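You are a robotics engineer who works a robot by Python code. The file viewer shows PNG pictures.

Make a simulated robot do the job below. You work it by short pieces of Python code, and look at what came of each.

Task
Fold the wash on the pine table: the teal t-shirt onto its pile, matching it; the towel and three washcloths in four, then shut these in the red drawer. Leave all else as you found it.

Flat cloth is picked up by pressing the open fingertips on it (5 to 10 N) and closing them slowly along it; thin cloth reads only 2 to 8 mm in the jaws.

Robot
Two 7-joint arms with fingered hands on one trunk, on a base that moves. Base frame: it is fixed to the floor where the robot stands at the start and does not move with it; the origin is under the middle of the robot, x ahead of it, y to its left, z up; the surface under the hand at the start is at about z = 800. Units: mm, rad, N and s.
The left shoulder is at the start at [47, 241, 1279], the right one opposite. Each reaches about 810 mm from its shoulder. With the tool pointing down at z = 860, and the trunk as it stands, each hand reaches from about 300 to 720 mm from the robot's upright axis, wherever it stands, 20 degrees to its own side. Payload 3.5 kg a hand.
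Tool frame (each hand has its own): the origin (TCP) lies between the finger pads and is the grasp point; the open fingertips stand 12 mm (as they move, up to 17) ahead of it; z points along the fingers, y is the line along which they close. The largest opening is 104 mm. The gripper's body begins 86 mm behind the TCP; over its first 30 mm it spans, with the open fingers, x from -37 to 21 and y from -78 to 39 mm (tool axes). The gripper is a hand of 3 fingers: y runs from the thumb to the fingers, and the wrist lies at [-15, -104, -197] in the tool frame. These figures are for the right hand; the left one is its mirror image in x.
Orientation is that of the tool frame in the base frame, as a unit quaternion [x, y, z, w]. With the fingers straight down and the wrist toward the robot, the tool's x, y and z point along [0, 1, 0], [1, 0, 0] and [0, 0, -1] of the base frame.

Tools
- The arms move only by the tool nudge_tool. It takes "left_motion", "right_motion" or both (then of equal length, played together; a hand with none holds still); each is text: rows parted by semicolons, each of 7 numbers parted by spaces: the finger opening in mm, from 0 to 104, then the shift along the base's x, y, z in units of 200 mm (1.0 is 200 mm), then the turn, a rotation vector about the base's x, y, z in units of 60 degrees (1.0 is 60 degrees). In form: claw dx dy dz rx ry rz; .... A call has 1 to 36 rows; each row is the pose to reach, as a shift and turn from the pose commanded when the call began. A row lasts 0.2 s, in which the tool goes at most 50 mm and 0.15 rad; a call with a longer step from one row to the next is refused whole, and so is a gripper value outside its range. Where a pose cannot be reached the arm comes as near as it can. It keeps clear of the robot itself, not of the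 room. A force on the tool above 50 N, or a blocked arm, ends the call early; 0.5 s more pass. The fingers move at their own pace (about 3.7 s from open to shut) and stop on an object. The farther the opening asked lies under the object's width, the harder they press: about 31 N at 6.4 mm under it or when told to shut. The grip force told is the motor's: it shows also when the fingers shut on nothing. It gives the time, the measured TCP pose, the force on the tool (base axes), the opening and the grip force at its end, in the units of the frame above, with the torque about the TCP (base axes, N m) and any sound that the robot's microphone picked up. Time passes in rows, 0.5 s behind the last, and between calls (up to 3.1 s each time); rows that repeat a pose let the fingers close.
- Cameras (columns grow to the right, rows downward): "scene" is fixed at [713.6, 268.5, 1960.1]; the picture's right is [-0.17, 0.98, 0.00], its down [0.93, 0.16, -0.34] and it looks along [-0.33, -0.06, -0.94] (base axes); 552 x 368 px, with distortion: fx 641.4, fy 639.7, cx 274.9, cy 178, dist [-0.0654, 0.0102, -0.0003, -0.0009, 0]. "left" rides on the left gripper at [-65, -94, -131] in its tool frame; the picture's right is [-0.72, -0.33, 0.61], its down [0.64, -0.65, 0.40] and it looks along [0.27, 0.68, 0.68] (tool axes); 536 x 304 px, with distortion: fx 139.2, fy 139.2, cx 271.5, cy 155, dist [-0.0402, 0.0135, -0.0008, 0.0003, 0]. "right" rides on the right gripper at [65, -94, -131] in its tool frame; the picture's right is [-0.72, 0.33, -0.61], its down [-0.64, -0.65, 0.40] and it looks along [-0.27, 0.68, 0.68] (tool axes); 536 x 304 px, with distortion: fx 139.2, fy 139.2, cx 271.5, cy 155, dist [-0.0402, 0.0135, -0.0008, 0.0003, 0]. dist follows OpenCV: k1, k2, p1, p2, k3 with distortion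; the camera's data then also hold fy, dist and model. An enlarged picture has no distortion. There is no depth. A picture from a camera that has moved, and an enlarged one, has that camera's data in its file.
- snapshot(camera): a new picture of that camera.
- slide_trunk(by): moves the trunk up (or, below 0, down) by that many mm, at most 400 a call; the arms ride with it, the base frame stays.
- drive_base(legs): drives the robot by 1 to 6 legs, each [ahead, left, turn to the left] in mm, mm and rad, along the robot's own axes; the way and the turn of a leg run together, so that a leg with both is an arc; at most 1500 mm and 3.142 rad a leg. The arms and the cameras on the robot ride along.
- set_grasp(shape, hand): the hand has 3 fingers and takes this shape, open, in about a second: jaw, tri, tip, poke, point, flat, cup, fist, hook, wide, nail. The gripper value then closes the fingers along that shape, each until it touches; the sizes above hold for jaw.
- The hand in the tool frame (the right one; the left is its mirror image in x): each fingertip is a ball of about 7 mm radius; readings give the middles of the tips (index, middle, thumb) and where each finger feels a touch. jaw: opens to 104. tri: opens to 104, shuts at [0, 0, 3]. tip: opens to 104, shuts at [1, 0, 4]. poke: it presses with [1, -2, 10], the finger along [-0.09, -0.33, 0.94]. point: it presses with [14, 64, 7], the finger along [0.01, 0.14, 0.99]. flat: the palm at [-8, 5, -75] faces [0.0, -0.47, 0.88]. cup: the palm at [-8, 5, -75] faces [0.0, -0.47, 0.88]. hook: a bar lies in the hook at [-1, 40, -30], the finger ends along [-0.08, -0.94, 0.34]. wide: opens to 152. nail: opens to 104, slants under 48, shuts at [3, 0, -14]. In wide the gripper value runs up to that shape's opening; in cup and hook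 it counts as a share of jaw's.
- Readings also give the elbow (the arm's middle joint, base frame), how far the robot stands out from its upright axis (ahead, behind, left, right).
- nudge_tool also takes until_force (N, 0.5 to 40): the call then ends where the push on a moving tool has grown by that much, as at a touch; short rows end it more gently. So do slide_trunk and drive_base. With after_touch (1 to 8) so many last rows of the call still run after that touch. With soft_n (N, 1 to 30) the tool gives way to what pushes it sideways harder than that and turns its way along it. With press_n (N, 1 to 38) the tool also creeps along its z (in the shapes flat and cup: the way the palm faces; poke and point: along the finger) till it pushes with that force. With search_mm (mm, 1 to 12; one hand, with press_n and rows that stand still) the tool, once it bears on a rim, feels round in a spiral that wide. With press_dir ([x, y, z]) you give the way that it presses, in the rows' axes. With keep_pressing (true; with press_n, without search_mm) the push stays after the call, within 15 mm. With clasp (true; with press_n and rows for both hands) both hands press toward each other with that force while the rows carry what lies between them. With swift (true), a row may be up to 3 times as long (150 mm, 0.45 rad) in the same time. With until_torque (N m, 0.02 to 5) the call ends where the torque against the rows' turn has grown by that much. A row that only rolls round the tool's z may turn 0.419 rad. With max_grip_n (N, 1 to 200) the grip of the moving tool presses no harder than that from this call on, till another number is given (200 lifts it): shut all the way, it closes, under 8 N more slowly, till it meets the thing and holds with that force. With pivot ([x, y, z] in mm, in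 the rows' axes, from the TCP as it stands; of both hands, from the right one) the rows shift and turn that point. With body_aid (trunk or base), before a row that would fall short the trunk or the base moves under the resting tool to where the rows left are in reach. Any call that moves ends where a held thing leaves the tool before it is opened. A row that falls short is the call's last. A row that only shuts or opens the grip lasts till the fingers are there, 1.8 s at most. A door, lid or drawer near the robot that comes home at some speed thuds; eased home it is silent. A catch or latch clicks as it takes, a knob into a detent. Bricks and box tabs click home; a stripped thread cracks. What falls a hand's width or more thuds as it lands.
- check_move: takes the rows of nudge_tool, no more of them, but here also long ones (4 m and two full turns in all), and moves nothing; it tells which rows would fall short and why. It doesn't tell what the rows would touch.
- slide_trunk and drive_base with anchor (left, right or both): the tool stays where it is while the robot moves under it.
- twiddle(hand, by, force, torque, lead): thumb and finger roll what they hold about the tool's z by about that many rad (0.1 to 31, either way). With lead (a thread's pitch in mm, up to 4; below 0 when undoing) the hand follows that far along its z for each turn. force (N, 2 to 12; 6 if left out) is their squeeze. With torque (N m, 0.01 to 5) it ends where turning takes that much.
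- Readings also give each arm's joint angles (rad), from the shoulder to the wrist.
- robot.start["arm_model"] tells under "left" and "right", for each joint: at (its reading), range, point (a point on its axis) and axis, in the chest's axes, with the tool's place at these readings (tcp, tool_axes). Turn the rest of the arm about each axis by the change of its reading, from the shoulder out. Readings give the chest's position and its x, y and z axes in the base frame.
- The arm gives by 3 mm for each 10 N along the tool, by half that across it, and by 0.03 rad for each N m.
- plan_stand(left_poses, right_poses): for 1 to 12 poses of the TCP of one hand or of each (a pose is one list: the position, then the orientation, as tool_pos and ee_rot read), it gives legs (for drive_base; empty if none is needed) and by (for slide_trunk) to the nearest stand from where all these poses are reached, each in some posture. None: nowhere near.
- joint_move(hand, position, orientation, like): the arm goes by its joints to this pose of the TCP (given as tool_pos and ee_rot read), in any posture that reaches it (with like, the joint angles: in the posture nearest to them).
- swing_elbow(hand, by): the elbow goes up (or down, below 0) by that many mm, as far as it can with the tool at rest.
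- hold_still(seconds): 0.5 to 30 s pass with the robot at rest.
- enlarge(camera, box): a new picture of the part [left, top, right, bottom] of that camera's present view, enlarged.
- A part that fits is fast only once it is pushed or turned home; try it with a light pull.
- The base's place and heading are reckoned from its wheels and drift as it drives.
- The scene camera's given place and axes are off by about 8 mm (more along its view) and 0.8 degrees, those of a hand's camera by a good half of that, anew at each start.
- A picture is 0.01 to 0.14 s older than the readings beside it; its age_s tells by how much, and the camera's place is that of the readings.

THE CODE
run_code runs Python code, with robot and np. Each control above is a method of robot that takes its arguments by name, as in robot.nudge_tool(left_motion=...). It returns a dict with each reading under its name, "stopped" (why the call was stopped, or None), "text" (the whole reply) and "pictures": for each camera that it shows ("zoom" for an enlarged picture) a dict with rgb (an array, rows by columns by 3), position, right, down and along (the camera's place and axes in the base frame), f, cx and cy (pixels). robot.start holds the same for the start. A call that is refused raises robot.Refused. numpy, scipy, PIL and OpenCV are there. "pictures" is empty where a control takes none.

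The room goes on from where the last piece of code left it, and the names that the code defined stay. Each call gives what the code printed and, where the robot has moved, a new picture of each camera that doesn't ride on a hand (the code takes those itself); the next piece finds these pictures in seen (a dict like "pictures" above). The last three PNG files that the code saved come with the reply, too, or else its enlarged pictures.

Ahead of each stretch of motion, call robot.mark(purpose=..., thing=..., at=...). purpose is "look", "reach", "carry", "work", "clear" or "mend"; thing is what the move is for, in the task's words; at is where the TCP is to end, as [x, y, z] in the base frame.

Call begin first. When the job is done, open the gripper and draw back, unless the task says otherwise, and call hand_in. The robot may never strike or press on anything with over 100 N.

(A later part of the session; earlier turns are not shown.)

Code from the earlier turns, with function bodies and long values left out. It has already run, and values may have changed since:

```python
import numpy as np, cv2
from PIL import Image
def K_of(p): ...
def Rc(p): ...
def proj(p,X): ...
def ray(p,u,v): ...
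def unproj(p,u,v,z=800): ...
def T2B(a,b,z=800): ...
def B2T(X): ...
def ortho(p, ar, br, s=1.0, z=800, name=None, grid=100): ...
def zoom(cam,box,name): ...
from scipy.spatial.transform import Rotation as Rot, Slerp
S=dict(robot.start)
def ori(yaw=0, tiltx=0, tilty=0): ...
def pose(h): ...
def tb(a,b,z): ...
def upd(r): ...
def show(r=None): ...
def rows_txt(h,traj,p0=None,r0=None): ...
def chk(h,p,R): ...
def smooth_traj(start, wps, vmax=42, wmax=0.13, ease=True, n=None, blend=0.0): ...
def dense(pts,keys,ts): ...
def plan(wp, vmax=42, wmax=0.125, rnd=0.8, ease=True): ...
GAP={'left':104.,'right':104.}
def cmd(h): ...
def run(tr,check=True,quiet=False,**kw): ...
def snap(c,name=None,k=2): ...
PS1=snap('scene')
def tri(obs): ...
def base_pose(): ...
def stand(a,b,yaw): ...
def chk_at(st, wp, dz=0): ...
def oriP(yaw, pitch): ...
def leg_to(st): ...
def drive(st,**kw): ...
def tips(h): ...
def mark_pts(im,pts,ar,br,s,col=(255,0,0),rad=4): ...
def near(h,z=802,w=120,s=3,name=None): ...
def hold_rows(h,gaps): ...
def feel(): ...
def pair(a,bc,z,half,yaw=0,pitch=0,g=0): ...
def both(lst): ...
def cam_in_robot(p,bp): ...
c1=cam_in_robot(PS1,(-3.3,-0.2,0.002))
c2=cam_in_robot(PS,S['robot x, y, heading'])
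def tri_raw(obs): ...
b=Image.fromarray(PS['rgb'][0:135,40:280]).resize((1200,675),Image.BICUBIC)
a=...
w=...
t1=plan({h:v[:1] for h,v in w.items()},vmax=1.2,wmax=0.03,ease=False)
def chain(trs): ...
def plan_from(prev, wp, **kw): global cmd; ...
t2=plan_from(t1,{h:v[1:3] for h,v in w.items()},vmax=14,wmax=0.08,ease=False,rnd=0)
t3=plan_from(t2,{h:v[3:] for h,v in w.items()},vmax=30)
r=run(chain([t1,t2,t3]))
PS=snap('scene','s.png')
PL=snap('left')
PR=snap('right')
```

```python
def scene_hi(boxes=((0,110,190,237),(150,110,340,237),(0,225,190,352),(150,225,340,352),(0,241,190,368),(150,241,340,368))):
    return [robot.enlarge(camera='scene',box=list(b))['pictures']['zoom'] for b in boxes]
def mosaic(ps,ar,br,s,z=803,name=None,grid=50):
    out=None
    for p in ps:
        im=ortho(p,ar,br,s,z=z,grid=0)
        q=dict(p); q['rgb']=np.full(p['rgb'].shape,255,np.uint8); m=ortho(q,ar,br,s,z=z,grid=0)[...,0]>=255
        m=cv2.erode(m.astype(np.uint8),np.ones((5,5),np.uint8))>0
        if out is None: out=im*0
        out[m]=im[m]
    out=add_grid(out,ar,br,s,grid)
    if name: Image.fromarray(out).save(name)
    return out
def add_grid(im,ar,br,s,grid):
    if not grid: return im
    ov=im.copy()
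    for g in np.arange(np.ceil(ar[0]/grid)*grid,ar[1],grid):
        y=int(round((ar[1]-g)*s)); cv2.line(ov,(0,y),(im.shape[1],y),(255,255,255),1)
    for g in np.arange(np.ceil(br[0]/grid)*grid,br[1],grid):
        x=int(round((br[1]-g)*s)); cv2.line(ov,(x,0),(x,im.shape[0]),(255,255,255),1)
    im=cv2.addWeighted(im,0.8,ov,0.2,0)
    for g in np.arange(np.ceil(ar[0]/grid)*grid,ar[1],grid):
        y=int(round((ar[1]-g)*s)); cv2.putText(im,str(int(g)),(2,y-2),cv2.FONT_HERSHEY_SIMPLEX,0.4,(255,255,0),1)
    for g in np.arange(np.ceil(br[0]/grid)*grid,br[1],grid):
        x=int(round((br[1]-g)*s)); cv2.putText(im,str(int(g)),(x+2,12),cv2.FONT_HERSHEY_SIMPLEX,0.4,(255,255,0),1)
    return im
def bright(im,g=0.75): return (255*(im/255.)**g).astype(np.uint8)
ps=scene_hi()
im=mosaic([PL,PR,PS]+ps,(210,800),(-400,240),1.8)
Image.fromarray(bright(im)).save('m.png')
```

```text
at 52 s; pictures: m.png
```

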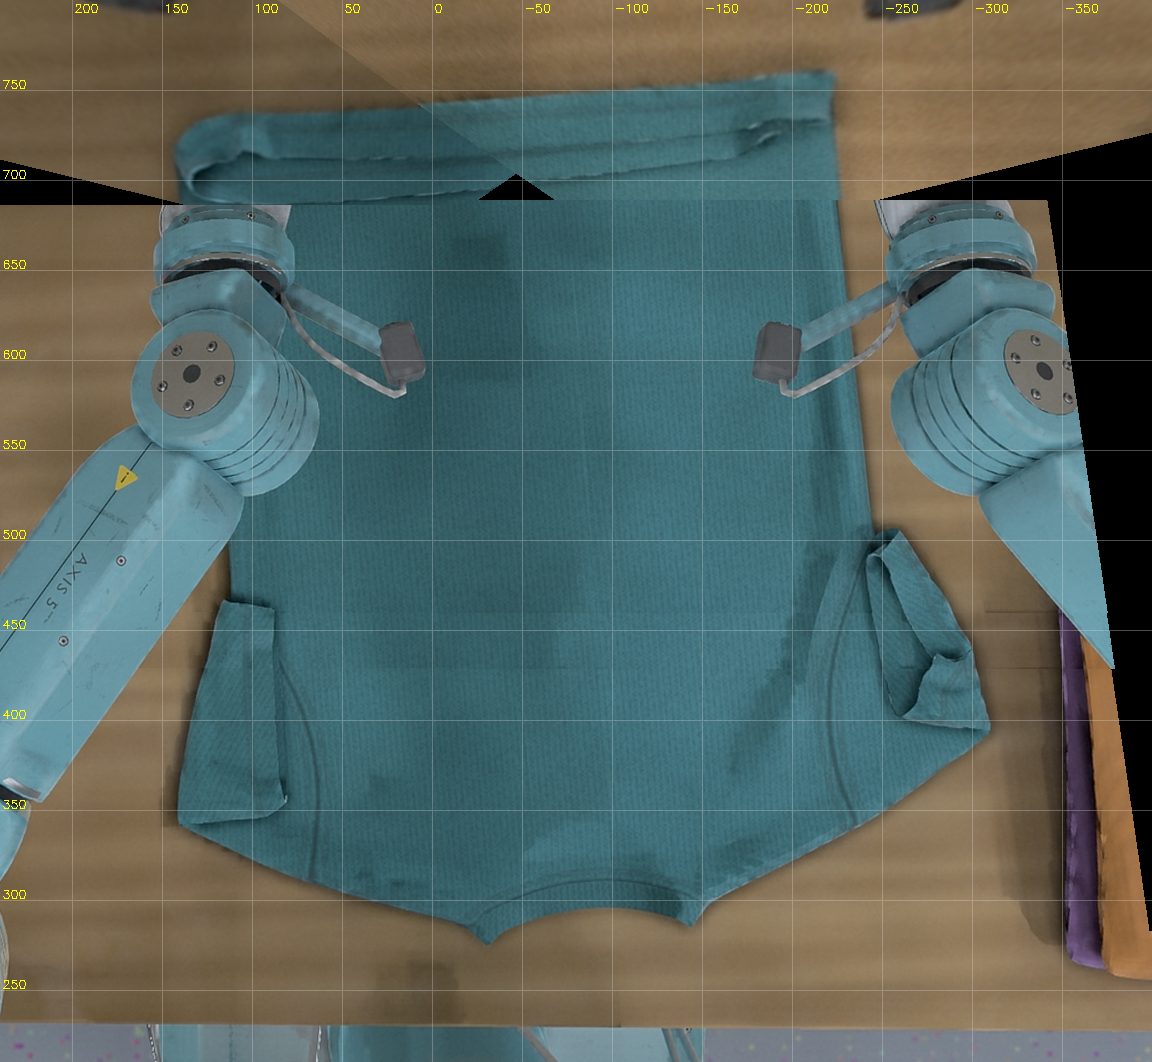

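```python
SO=np.array([281.,-87]); SY=5.5
def sf(u,v,z):
    c,s=np.cos(np.radians(SY)),np.sin(np.radians(SY)); return tb(SO[0]+u*c-v*s,SO[1]+u*s+v*c,z)
def hdir(yaw): return tb(np.cos(np.radians(yaw)),np.sin(np.radians(yaw)),0)
def lean(R,d,deg):
    # lean the hand so that its wrist goes toward the horizontal direction d
    return Rot.from_rotvec(np.radians(deg)*np.cross([0,0,1.],d))*R
def fold_arc(M0,M1,R,leandeg,h,n=7,zend=818,R1=None):
    d=(M1-M0)*[1,1,0]; L=np.linalg.norm(d); d=d/L; out=[]
    for k in range(1,n+1):
        t=k/n; ph=np.pi*t
        p=M0+d*L*(1-np.cos(ph))/2; p[2]=M0[2]+(zend-M0[2])*t+h*np.sin(ph)
        Rk=R if R1 is None else Slerp([0,1],Rot.concatenate([R,R1]))(t)
        out.append((0,p,lean(Rk,d,leandeg*t)))
    return out
def side_plan(sg,edge_n,un,edge_f,uf,yn,yf,ln=30,lf=30):
    hn,hf=('right','left') if sg<0 else ('left','right')
    Rn=ori(SY-sg*yn); Rf=ori(SY+sg*yf)
    w={}
    for h,e,u,R,l in((hn,edge_n,un,Rn,ln),(hf,edge_f,uf,Rf,lf)):
        rM=e-31-97
        w[h]=[(36,sf(u,sg*(e-17),900),R),(36,sf(u,sg*(e-17),813),R),(0,sf(u,sg*(e-35),813),R)]+fold_arc(sf(u,sg*(e-35),813),sf(u,sg*(97-rM+11),813),R,l,0.8*rM)
    return w
for th in(-15,-25,-35):
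  for b0 in(-80,-140,-200):
    w=side_plan(-1,233,94,180,400,80,85)
    w['right']=[(36,sf(250,-250,920),ori(20))]+w['right']; w['left']=[(36,sf(400,0,920),ori(-30))]+w['left']
    print(th,b0,chk_at(stand(-5,b0,th),w)[:330].replace('\n',' | '))
```

```text
-15 -80 left hand would fall short: row 2, 3, 4 (row 2: the arm is stretched; short by 10.0 mm and 0.052 rad; another posture of the arm reaches the last pose; with body_aid the robot looks for a place from which the rows are in reach)
-15 -140 every row is in reach
-15 -200 right hand would fall short: row 10, 11 (row 10: joint 2 at its end (1 is at the shoulder); short by 10.0 mm and 0.017 rad; no clear posture reaches the last pose from here; it does with the base 0.0 mm ahead and 100.0 to the left; it does with the tool turned by [0.122, 0.227, -0.07] rad about the base axes; with body_aid the r
-25 -80 every row is in reach
-25 -140 right hand would fall short: row 10, 11 (row 10: joint 2 at its end (1 is at the shoulder); short by 11.0 mm and 0.017 rad; no clear posture reaches the last pose from here; it does with the base 0.0 mm ahead and 100.0 to the left; it does with the tool turned by [0.227, 0.14, 0.017] rad about the base axes; with body_aid the ro
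-25 -200 right hand would fall short: row 9, 10, 11 (row 9: joint 2 at its end (1 is at the shoulder); short by 26.0 mm and 0.052 rad; no clear posture reaches the last pose from here; it does with the base 0.0 mm ahead and 100.0 to the left; it does with the tool turned by [0.436, 0.279, 0.052] rad about the base axes; with body_aid the
-35 -80 right hand would fall short: row 10, 11 (row 10: joint 2 at its end (1 is at the shoulder); short by 20.0 mm and 0.035 rad; no clear posture reaches the last pose from here; it does with the base 0.0 mm ahead and 100.0 to the left; it does with the tool turned by [0.192, 0.175, 0.017] rad about the base axes; with body_aid the r
-35 -140 right hand would fall short: row 9, 10, 11 (row 9: joint 2 at its end (1 is at the shoulder); short by 33.0 mm and 0.052 rad; no clear posture reaches the last pose from here; it does with the base 0.0 mm ahead and 100.0 to the left; it does with the tool turned by [0.384, 0.349, 0.052] rad about the base axes; with body_aid the
-35 -200 right hand would fall short: row 8, 9, 10, 11 (row 8: joint 2 at its end (1 is at the shoulder); short by 38.0 mm and 0.07 rad; no clear posture reaches the last pose from here; it does with the base -141.0 mm ahead and 141.0 to the left; with body_aid the robot looks for a place from which the rows are in reach)
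at 52 s; pictures: scene
```

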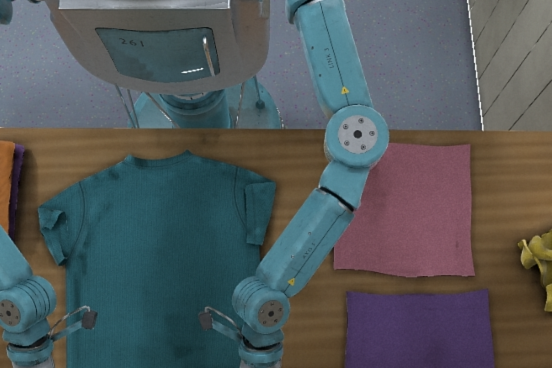

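```python
w=side_plan(1,220,85,185,400,80,85)
w['left']=[(36,sf(250,250,920),ori(-20))]+w['left']; w['right']=[(36,sf(400,0,920),ori(30))]+w['right']
for th,b0 in((25,-70),(30,-70),(35,-70),(30,-100)): print(th,b0,chk_at(stand(-5,b0,th),w)[:200].replace('\n',' | '))
def rel(st,wp):
    p0,h0=base_pose(); p1,h1=st; Rz=Rot.from_euler('z',h0-h1)
    return {h:[(g,p0+Rz.apply(p-p1),Rz*R) for g,p,R in w] for h,w in wp.items()}
W=side_plan(-1,233,94,180,400,80,85)
st=stand(-5,-90,-22)
print(chk_at(st,W))
robot.mark(purpose='reach',thing='teal t-shirt',at=list(W['right'][1][1]))
r=run(plan(rel(st,{h:[(36,W[h][0][1]+[0,0,-25],W[h][0][2])] for h in W})))
r=drive(st)
def near2(name='n.png',hs=('left','right'),**k):
    Image.fromarray(bright(np.hstack([near(h,**k)[:715,:715] for h in hs]))).save(name)
near2(z=804)
```

```text
25 -70 every row is in reach
30 -70 every row is in reach
35 -70 left hand would fall short: row 10, 11 (row 10: joint 2 at its end (1 is at the shoulder); short by 3.0 mm and 0.0 rad; no clear posture reaches the last pose from here; it does with the base -71.0 mm
30 -100 every row is in reach
every row is in reach
t 55.5 stopped None base [4.9, -59.1, 0.174] trunk [-224.0, 530.0]
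  left T [688.6  90.6 874.9] F [0.4, -0.3, 0.0] gap 35.0 grip 0.1 elb [ 376.  259. 1087.] q [1.623, 0.363, -1.422, 0.733, 1.836, -1.037, -0.766]
  right T [440.9 -97.3 875.4] F [0.7, 0.0, -0.3] gap 36.0 grip 0.1 elb [ 358. -435. 1131.] q [1.813, 0.545, -1.803, 1.74, 2.079, -0.894, -0.909]
t 57.2 stopped None base [14.2, -92.9, -0.207] trunk [-224.0, 531.0]
  left T [ 695.9 -208.4  875. ] F [0.0, -0.1, 0.1] gap 34.6 grip 0.0 elb [ 469.   66. 1087.] q [1.621, 0.37, -1.421, 0.745, 1.836, -1.031, -0.761]
  right T [ 396.2 -291.5  875.4] F [0.5, 0.1, 0.5] gap 36.0 grip 0.1 elb [ 193. -574. 1131.] q [1.813, 0.546, -1.803, 1.74, 2.08, -0.894, -0.909]
  base T [ -2.1 -94.    0. ] -21.86
at 57 s; pictures: scene, n.png
```

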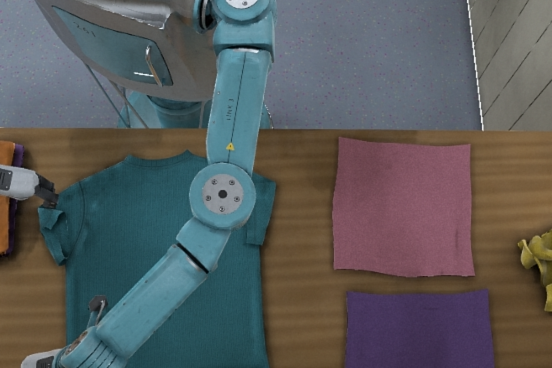

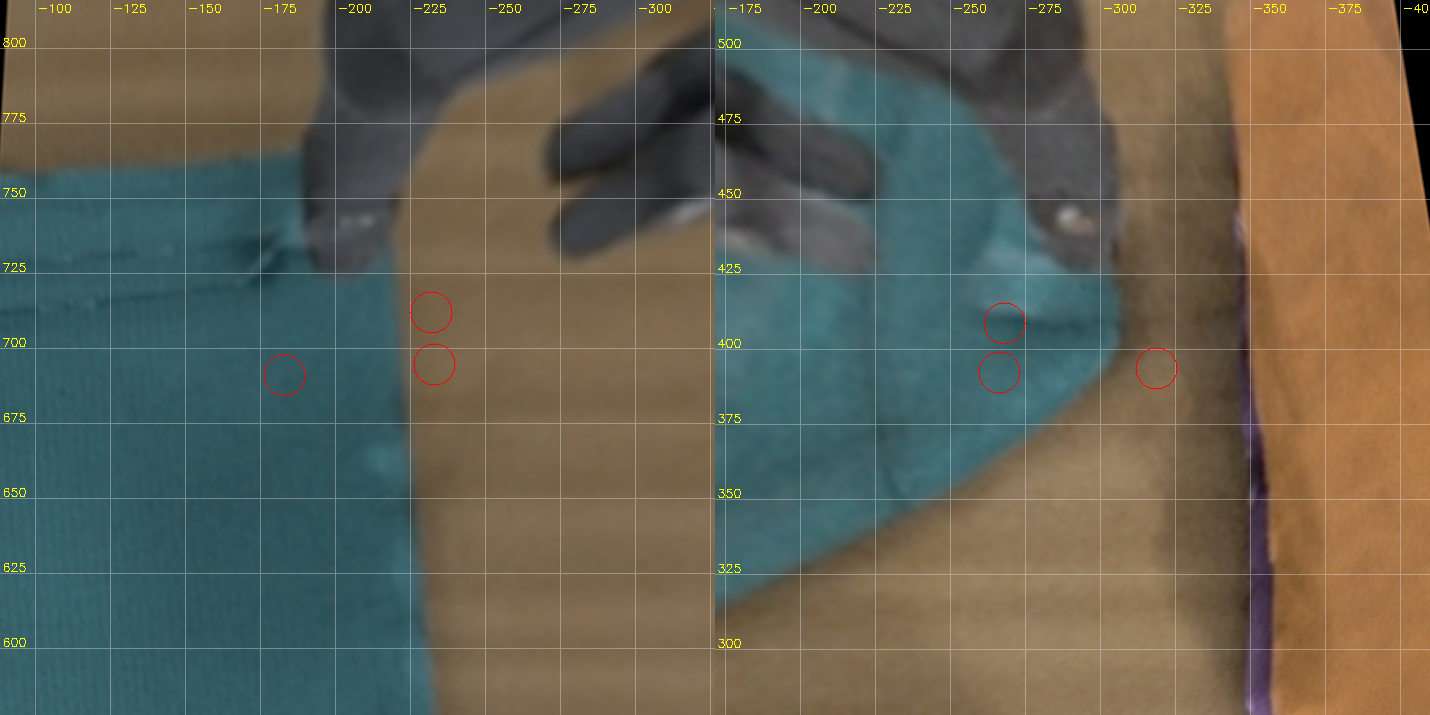

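```python
SO=np.array([288.,-83])
def pinch(spec,press=7,still=4,step=4.5):
    # spec: {hand:(gap, shift vector of the TCP over the closing)}
    g0=max(v[0] for v in spec.values()); n=int(np.ceil(g0/step)); tr={}
    for h,(g,sh) in spec.items():
        p,R=pose(h); sh=np.asarray(sh,float)
        tr[h]=[(g,p,R)]*still+[(g*(1-k/n),p+sh*k/n,R) for k in range(1,n+1)]+[(0,p+sh,R)]*2
    r=run(tr,press_n=press)
    for h in spec: print('   ',h,S[h+'_fingertips'],S[h+'_torque'])
    return r
W=side_plan(-1,233,96,180,400,80,85)
r=run(plan({h:[(36,W[h][1][1]+[0,0,7],W[h][1][2])] for h in W}))
r=pinch({h:(36,W[h][2][1]-W[h][1][1]) for h in W})
def tipzoom(hs=('left','right'),name='z.png'):
    ims=[]
    for h in hs:
        ims.append(robot.enlarge(camera=h,box=[215,135,335,215] if h=='left' else [205,135,325,215])['pictures']['zoom']['rgb'])
    Image.fromarray(bright(np.hstack(ims))).resize((int(sum(i.shape[1] for i in ims)*1.3),int(ims[0].shape[0]*1.3)),Image.LANCZOS).save(name)
tipzoom()
```

```text
t 58.6 stopped None base [14.2, -93.1, -0.207] trunk [-224.0, 531.0]
  left T [ 701.4 -207.8  819.9] F [-0.1, -0.3, 0.2] gap 34.6 grip 0.1 elb [ 460.   41. 1060.] q [1.525, 0.283, -1.37, 0.553, 1.843, -0.995, -0.922]
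  right T [ 404.7 -289.7  820. ] F [0.1, 0.5, 0.1] gap 36.0 grip 0.1 elb [ 202. -565. 1096.] q [1.689, 0.497, -1.819, 1.646, 2.019, -0.845, -0.972]
t 62.0 stopped None base [14.2, -93.1, -0.209] trunk [-224.0, 531.0]
  left T [ 698.5 -193.4  811.6] F [-0.5, -3.6, 9.1] gap 4.0 grip 31.0 elb [ 462.   62. 1052.] q [1.492, 0.349, -1.354, 0.639, 1.834, -0.977, -0.915]
  right T [ 403.7 -271.9  812.8] F [0.4, -2.0, 7.3] gap 5.3 grip 30.6 elb [ 210. -555. 1091.] q [1.672, 0.457, -1.822, 1.648, 1.981, -0.815, -0.929]
    right [[6.8, 8.4, 4.0], [-10.0, 6.8, 2.3], [1.7, -2.2, -0.6]] [0.03, -0.01, 0.02]
    left [[-6.7, 9.2, 4.2], [10.9, 3.9, 1.1], [-2.2, -5.1, -0.1]] [-0.06, 0.08, -0.03]
at 62 s; pictures: scene, z.png
```

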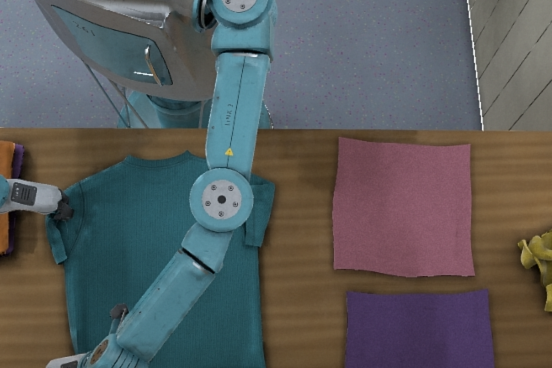

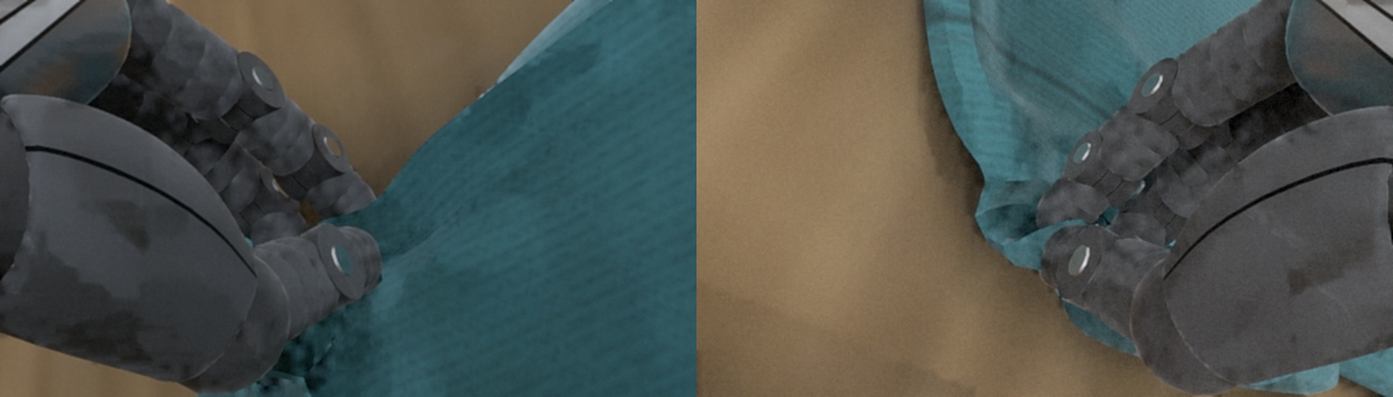

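```python
robot.mark(purpose='work',thing='teal t-shirt',at=list(W['right'][-1][1]))
r=run(plan({h:W[h][3:7] for h in W},vmax=22,wmax=0.08,rnd=0.5))
tipzoom(); PS=snap('scene','s.png')
```

```text
t 64.4 stopped None base [14.2, -93.1, -0.207] trunk [-224.0, 531.0]
  left T [ 695.6 -131.2  850.6] F [1.0, 0.3, -0.6] gap 0.0 grip 31.1 elb [ 448.  171. 1035.] q [1.342, 0.698, -1.147, 1.021, 2.002, -0.913, -1.031]
  right T [ 390.2 -151.4  894.8] F [0.3, -0.1, -0.4] gap 5.0 grip 31.2 elb [ 274. -435. 1190.] q [2.009, 0.002, -1.857, 1.667, 1.869, -0.927, -0.328]
at 65 s; pictures: scene, z.png, s.png
```

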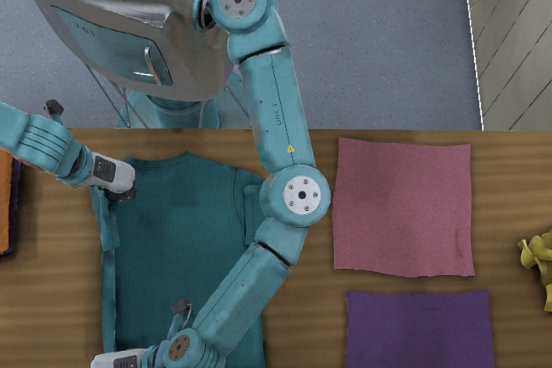

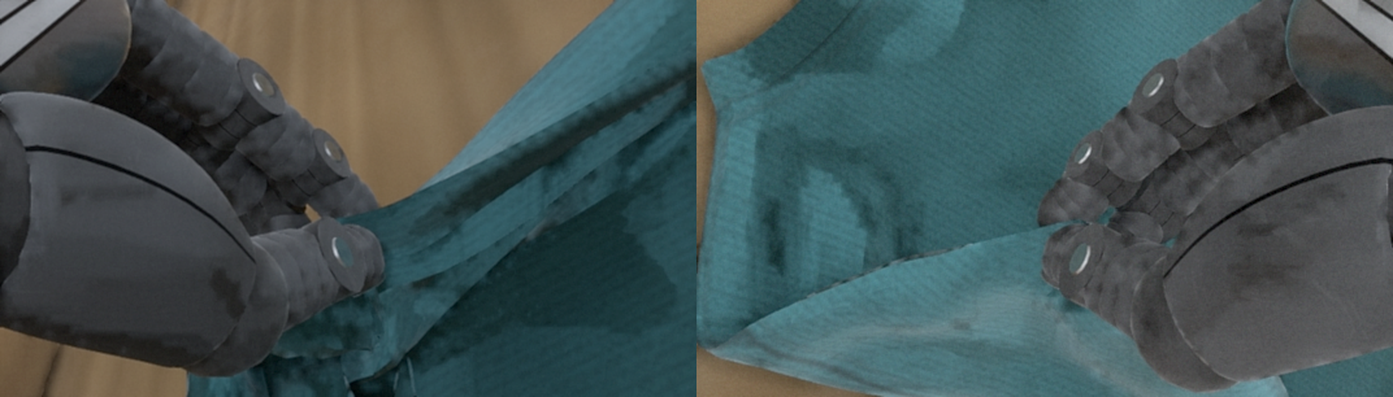

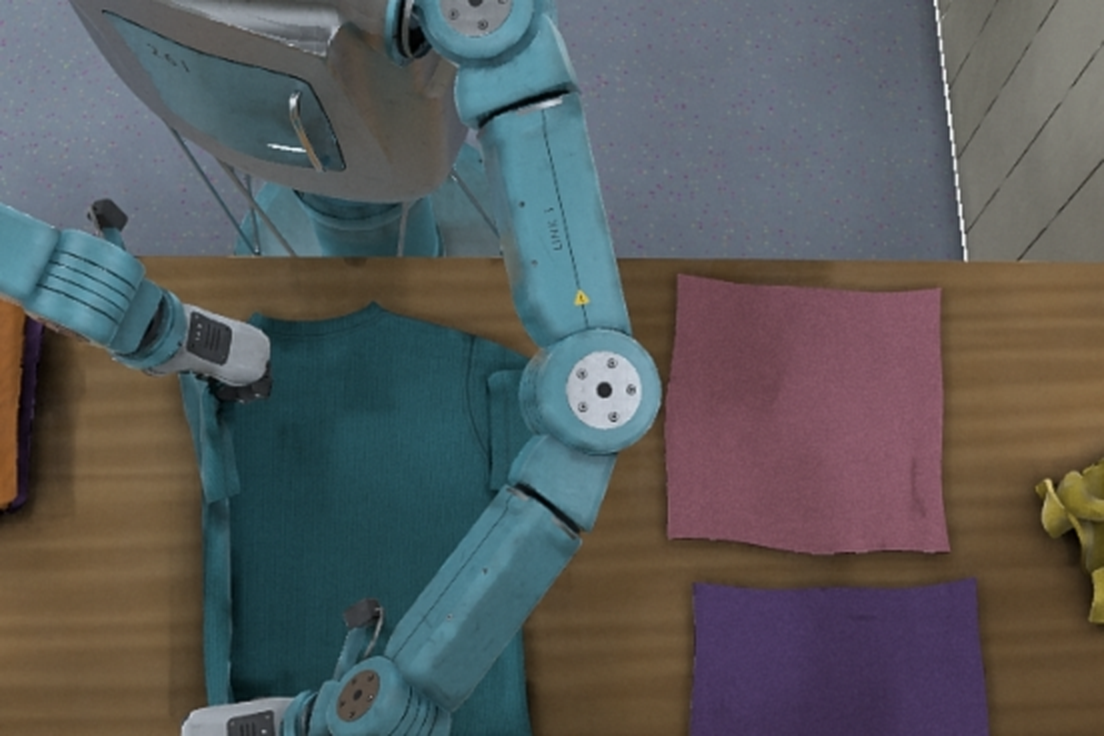

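```python
r=run(plan({h:W[h][7:] for h in W},vmax=20,wmax=0.08,rnd=0.5))
def smap(ar=(210,800),br=(-400,240),s=1.8,extra=(),z=804,name='m.png',boxes=None):
    ps=[snap('scene')]+(scene_hi() if boxes is None else scene_hi(boxes))
    im=mosaic(list(extra)+ps,ar,br,s,z=z)
    Image.fromarray(bright(im)).save(name); return im
def lines_S(im,ar,br,s,vs=(-100,100),off=(0,0)):
    for v in vs:
        q=[B2T(sf(u,v,0))[:2]-off for u in(0,470)]
        cv2.line(im,*[(int((br[1]-t[1])*s),int((ar[1]-t[0])*s)) for t in q],(255,60,60),1)
    return im
im=smap(); Image.fromarray(bright(lines_S(im,(210,800),(-400,240),1.8,off=np.array([7,4])))).save('m.png')
tipzoom(); near2(z=806)
```

```text
t 66.5 stopped None base [14.2, -93.1, -0.207] trunk [-224.0, 531.0]
  left T [ 692.1 -100.9  819.1] F [1.6, 0.7, 0.2] gap 0.0 grip 31.2 elb [425. 191. 992.] q [1.108, 0.726, -0.923, 0.939, 2.264, -0.935, -1.408]
  right T [384.5 -77.  818.2] F [-0.5, -0.5, 1.7] gap 5.0 grip 31.3 elb [ 291. -332. 1092.] q [1.665, -0.349, -1.765, 1.361, 1.442, -1.251, -0.171]
at 67 s; pictures: scene, m.png, z.png, n.png
```

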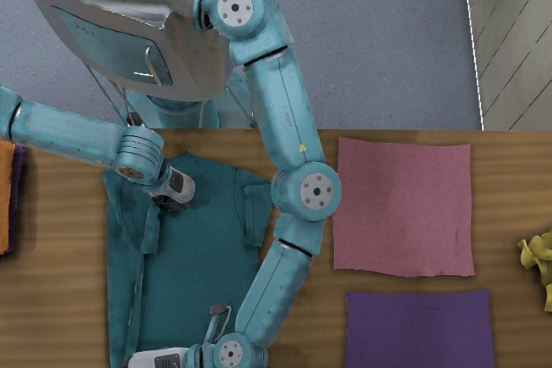

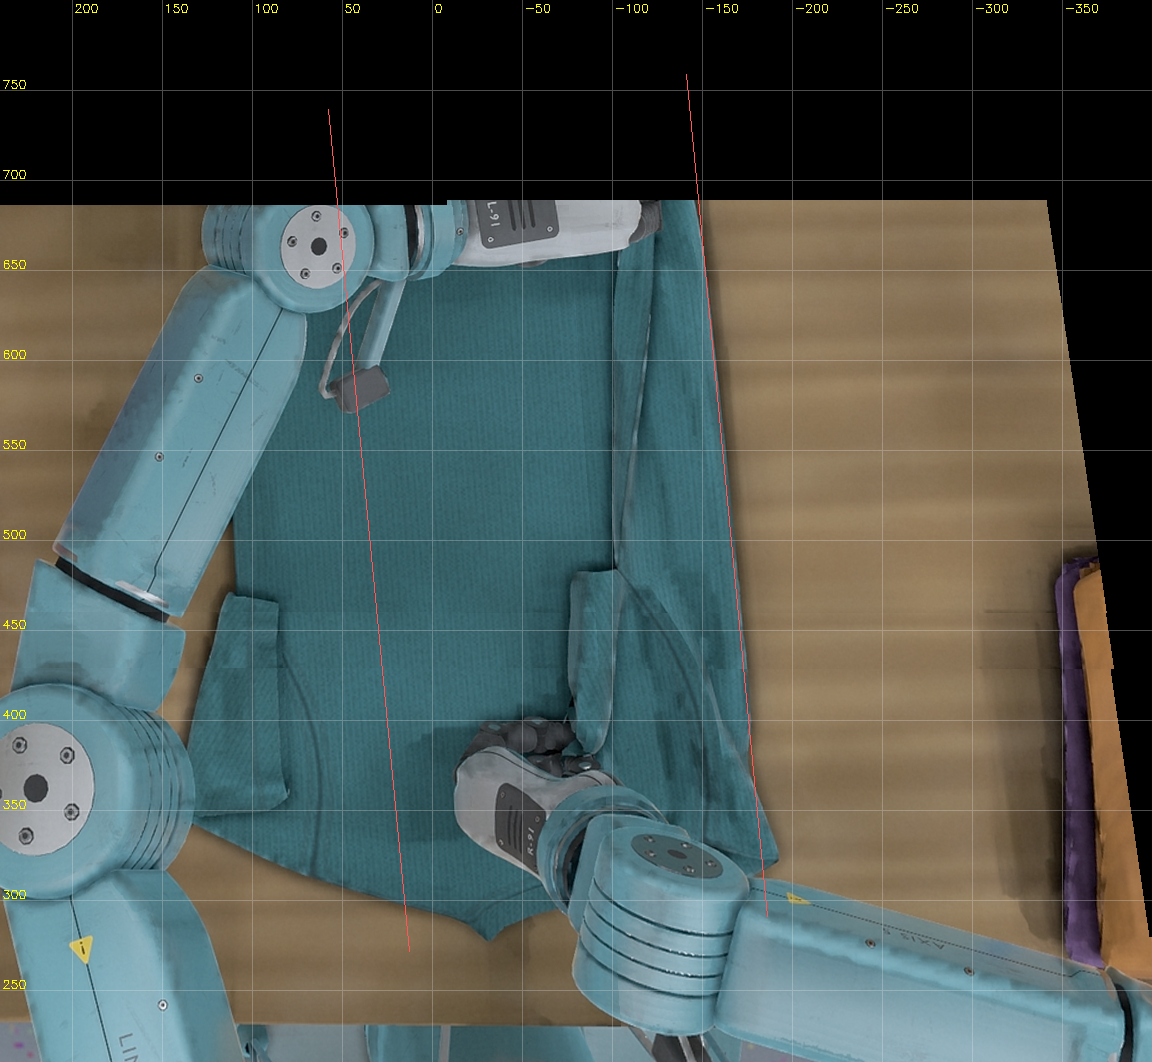

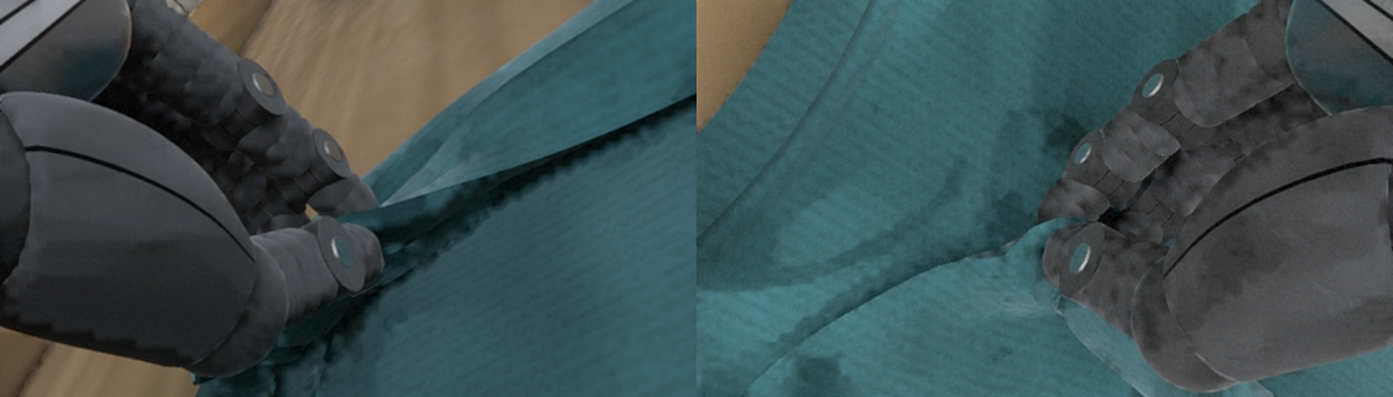

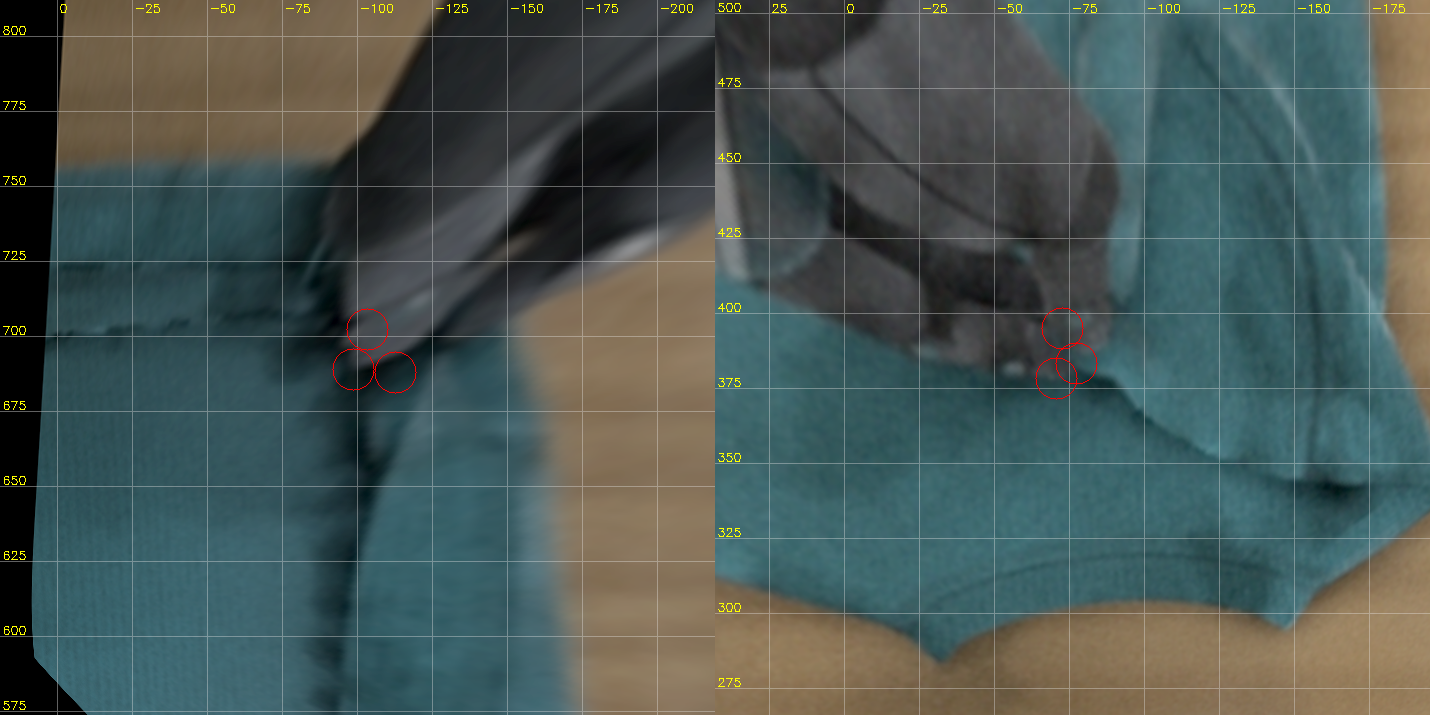

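```python
def release(spec,g=24,up=4,n=5):
    # spec {hand: drift vector while opening}
    tr={}
    for h,d in spec.items():
        p,R=pose(h); d=np.asarray(d,float)+[0,0,up]
        tr[h]=[(g,p+d*k/n,R) for k in range(1,n+1)]
    return tr
din=hdir(SY+90)
robot.mark(purpose='clear',thing='teal t-shirt',at=list(pose('right')[0]+[0,0,70]))
t1=release({'left':din*3,'right':din*6})
W=side_plan(1,220,86,185,400,80,85)
st=stand(-5,-75,28)
pre=rel(st,{h:[(36,W[h][0][1]+[0,0,-10],W[h][0][2])] for h in W})
wp={h:[(26,t1[h][-1][1]+din*14+[0,0,30],t1[h][-1][2]),(30,t1[h][-1][1]+din*14+[0,0,85],t1[h][-1][2])]+pre[h] for h in W}
t2=plan_from(t1,wp)
tr=chain([t1,t2]); print(len(tr['left']))
r=run(tr)
PS=snap('scene','s0.png')
robot.mark(purpose='reach',thing='teal t-shirt',at=list(W['left'][1][1]))
r=drive(st)
near2(z=804); im=smap(); Image.fromarray(bright(lines_S(im,(210,800),(-400,240),1.8,off=np.array([7,4])))).save('m.png')
```

```text
20
t 71.1 stopped None base [14.2, -93.1, -0.207] trunk [-224.0, 531.0]
  left T [ 383.8 -237.5  889.1] F [0.6, 0.2, 0.0] gap 34.3 grip 0.0 elb [ 465.  119. 1061.] q [1.513, 0.541, -1.393, 1.895, 1.682, -1.108, -0.52]
  right T [ 583.2 -482.9  889.4] F [-0.1, 0.6, -0.1] gap 33.0 grip 0.1 elb [ 236. -520. 1082.] q [1.588, 0.309, -1.216, 0.677, 1.7, -1.162, -0.843]
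t 73.8 stopped None base [10.0, -70.8, 0.657] trunk [-223.0, 531.0]
  left T [354.2 129.  889. ] F [0.1, -0.3, -0.2] gap 34.3 grip 0.1 elb [ 134.  421. 1061.] q [1.511, 0.541, -1.391, 1.895, 1.682, -1.107, -0.522]
  right T [670.5 123.  889.4] F [-0.2, 0.1, 0.1] gap 33.0 grip 0.1 elb [ 475. -166. 1082.] q [1.588, 0.311, -1.216, 0.681, 1.696, -1.161, -0.84]
  base T [ -2.4 -71.5   0. ] 27.64
at 74 s; pictures: scene, s0.png, n.png, m.png
```

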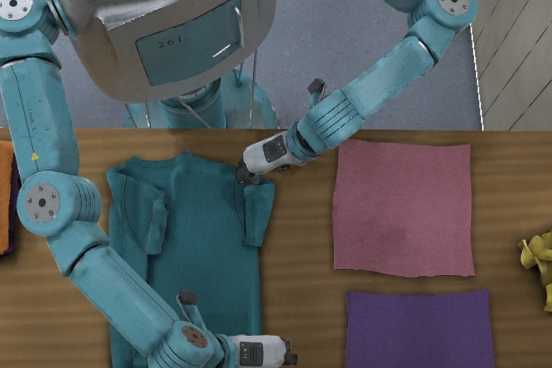

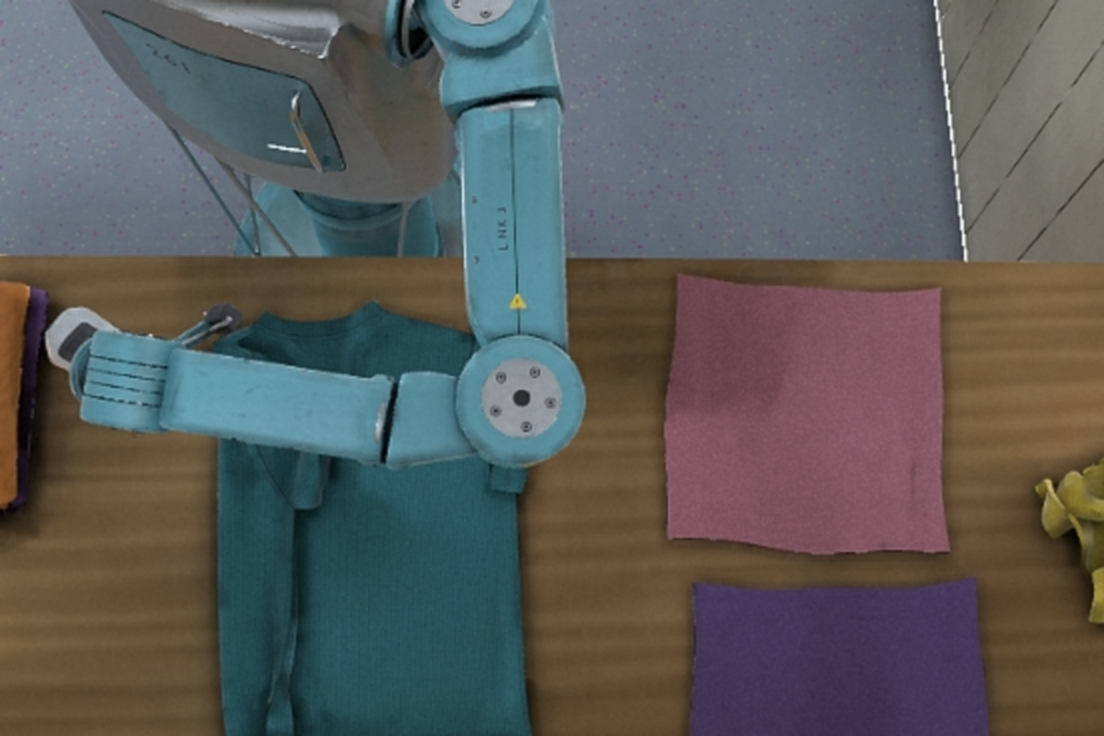

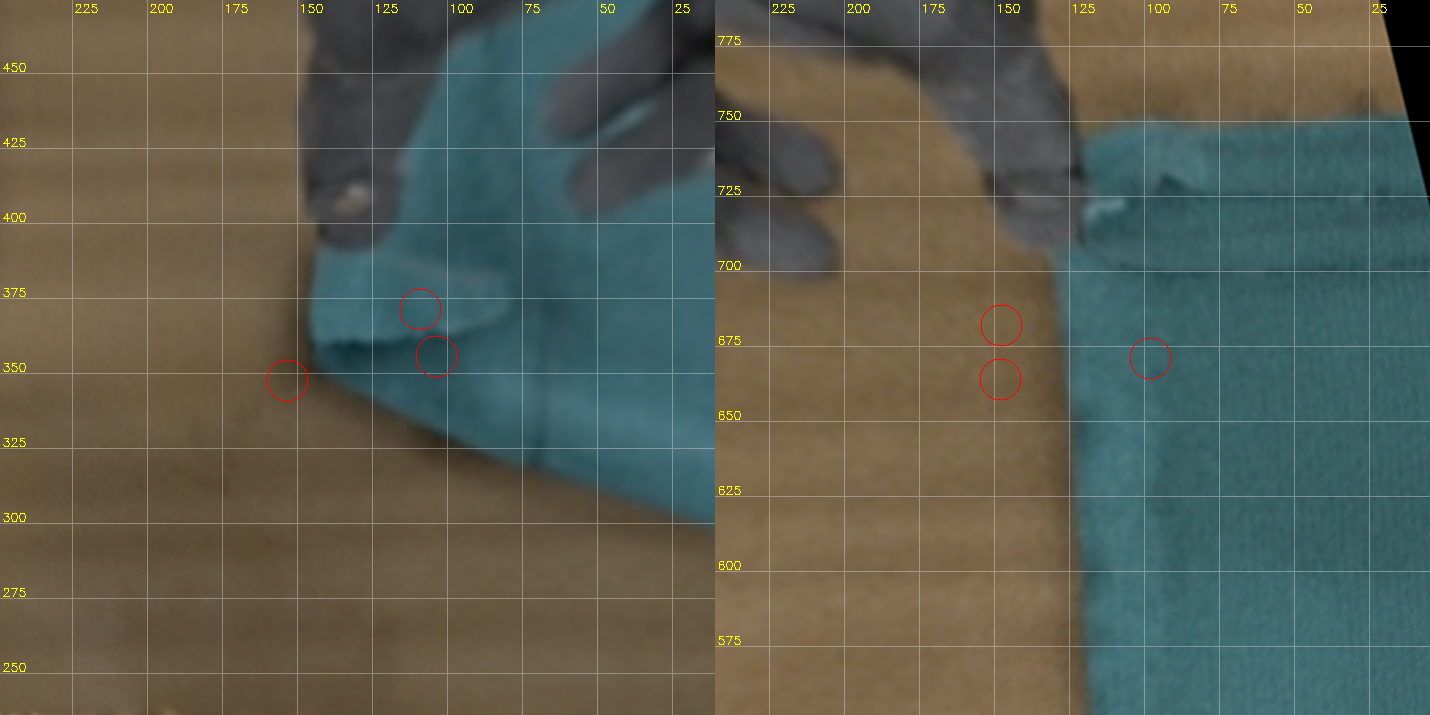

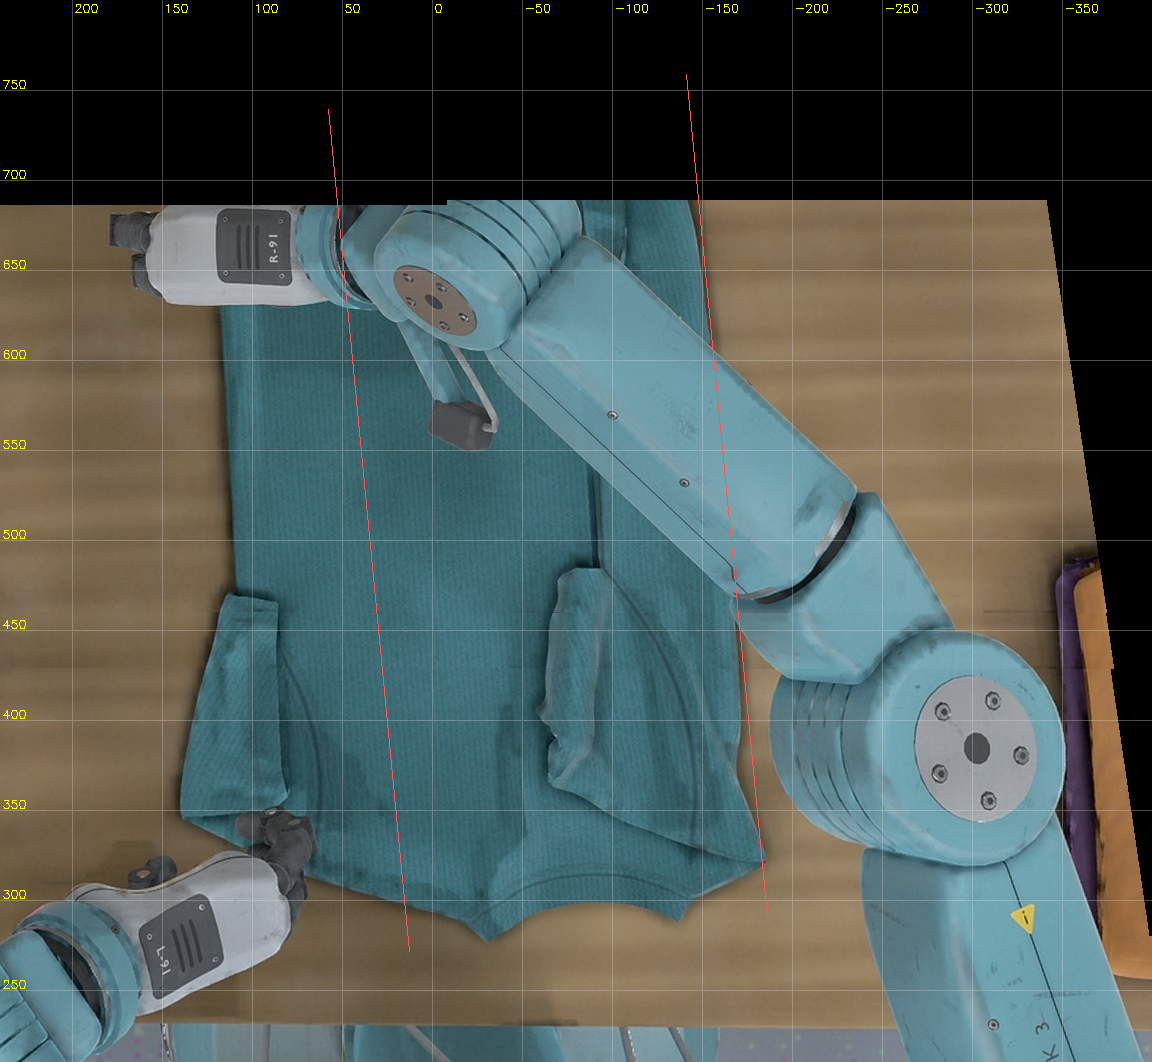

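```python
def side_plan(sg,edge_n,un,edge_f,uf,yn,yf,ln=30,lf=30,fl=97):
    hn,hf=('right','left') if sg<0 else ('left','right')
    Rn=ori(SY-sg*yn); Rf=ori(SY+sg*yf)
    w={}
    for h,e,u,R,l in((hn,edge_n,un,Rn,ln),(hf,edge_f,uf,Rf,lf)):
        rM=e-31-fl
        w[h]=[(36,sf(u,sg*(e-17),900),R),(36,sf(u,sg*(e-17),813),R),(0,sf(u,sg*(e-35),813),R)]+fold_arc(sf(u,sg*(e-35),813),sf(u,sg*(fl-rM+11),813),R,l,0.8*rM,zend=820)
    return w
W=side_plan(1,221,96,173,405,82,85,fl=99)
print(chk_at(base_pose(),W))
r=run(plan({h:[(36,W[h][1][1]+[0,0,7],W[h][1][2])] for h in W}))
r=pinch({h:(36,W[h][2][1]-W[h][1][1]) for h in W})
tipzoom()
```

```text
every row is in reach
t 75.5 stopped None base [9.9, -70.7, 0.657] trunk [-223.0, 531.0]
  left T [363.4 129.3 820. ] F [0.3, -0.4, 0.6] gap 34.3 grip 0.0 elb [ 134.  408. 1025.] q [1.384, 0.499, -1.443, 1.777, 1.614, -1.045, -0.67]
  right T [676.3 110.3 820.1] F [-0.1, 0.5, 0.7] gap 33.0 grip 0.1 elb [ 466. -154. 1052.] q [1.482, 0.26, -1.171, 0.524, 1.698, -1.1, -1.023]
t 78.9 stopped None base [9.9, -70.7, 0.657] trunk [-223.0, 531.0]
  left T [366.6 112.  814. ] F [1.7, 2.1, 7.3] gap 7.3 grip 31.3 elb [ 143.  398. 1019.] q [1.37, 0.456, -1.454, 1.761, 1.578, -1.028, -0.639]
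  right T [676.9  95.8 811.8] F [-2.9, 2.7, 8.4] gap 3.6 grip 30.9 elb [ 468. -172. 1043.] q [1.447, 0.314, -1.155, 0.588, 1.696, -1.091, -1.026]
    left [[-7.6, 10.3, 4.4], [10.4, 8.9, 3.0], [-2.1, -3.5, 0.4]] [-0.08, 0.01, 0.01]
    right [[5.6, 5.5, 2.6], [-11.6, 6.1, 1.7], [-1.2, -3.2, -0.3]] [-0.01, 0.08, 0.04]
at 79 s; pictures: scene, z.png
```

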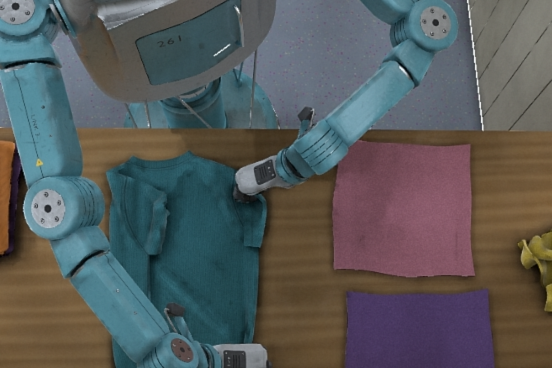

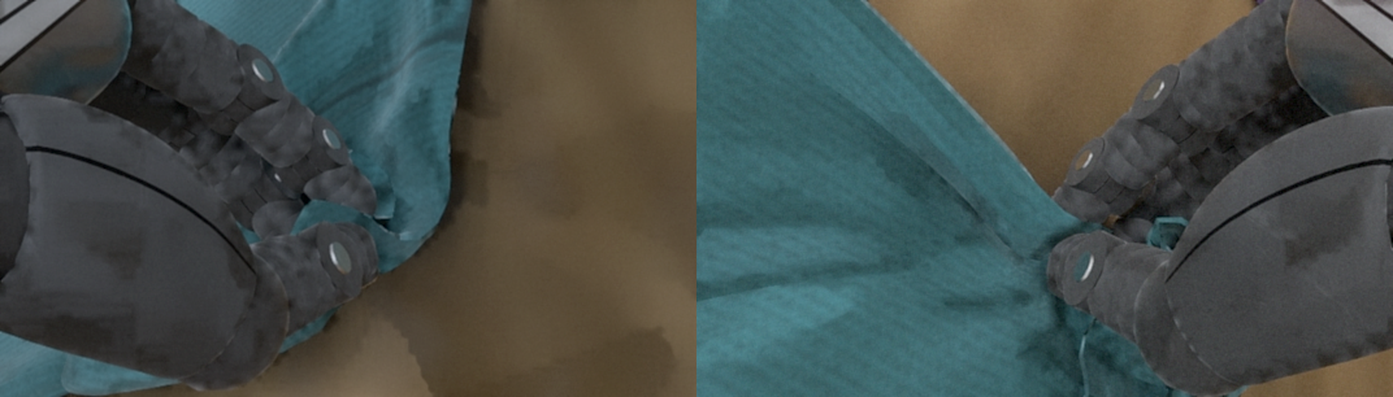

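```python
robot.mark(purpose='work',thing='teal t-shirt',at=list(W['left'][-1][1]))
r=run(plan({h:W[h][3:] for h in W},vmax=22,wmax=0.08,rnd=0.5))
im=smap(); Image.fromarray(bright(lines_S(im,(210,800),(-400,240),1.8,off=np.array([7,4])))).save('m.png')
tipzoom(); near2(z=806)
```

```text
t 82.2 stopped None base [9.9, -70.6, 0.657] trunk [-223.0, 531.0]
  left T [380.3 -55.4 819.4] F [-2.5, 2.0, 9.5] gap 4.3 grip 30.7 elb [ 255.  186. 1055.] q [1.504, -0.365, -1.618, 1.312, 1.274, -1.424, -0.159]
  right T [686.   19.9 817.2] F [0.7, 0.0, 3.2] gap 0.7 grip 31.1 elb [ 454. -269.  988.] q [1.136, 0.574, -0.75, 0.721, 2.096, -1.136, -1.482]
at 82 s; pictures: scene, m.png, z.png, n.png
```

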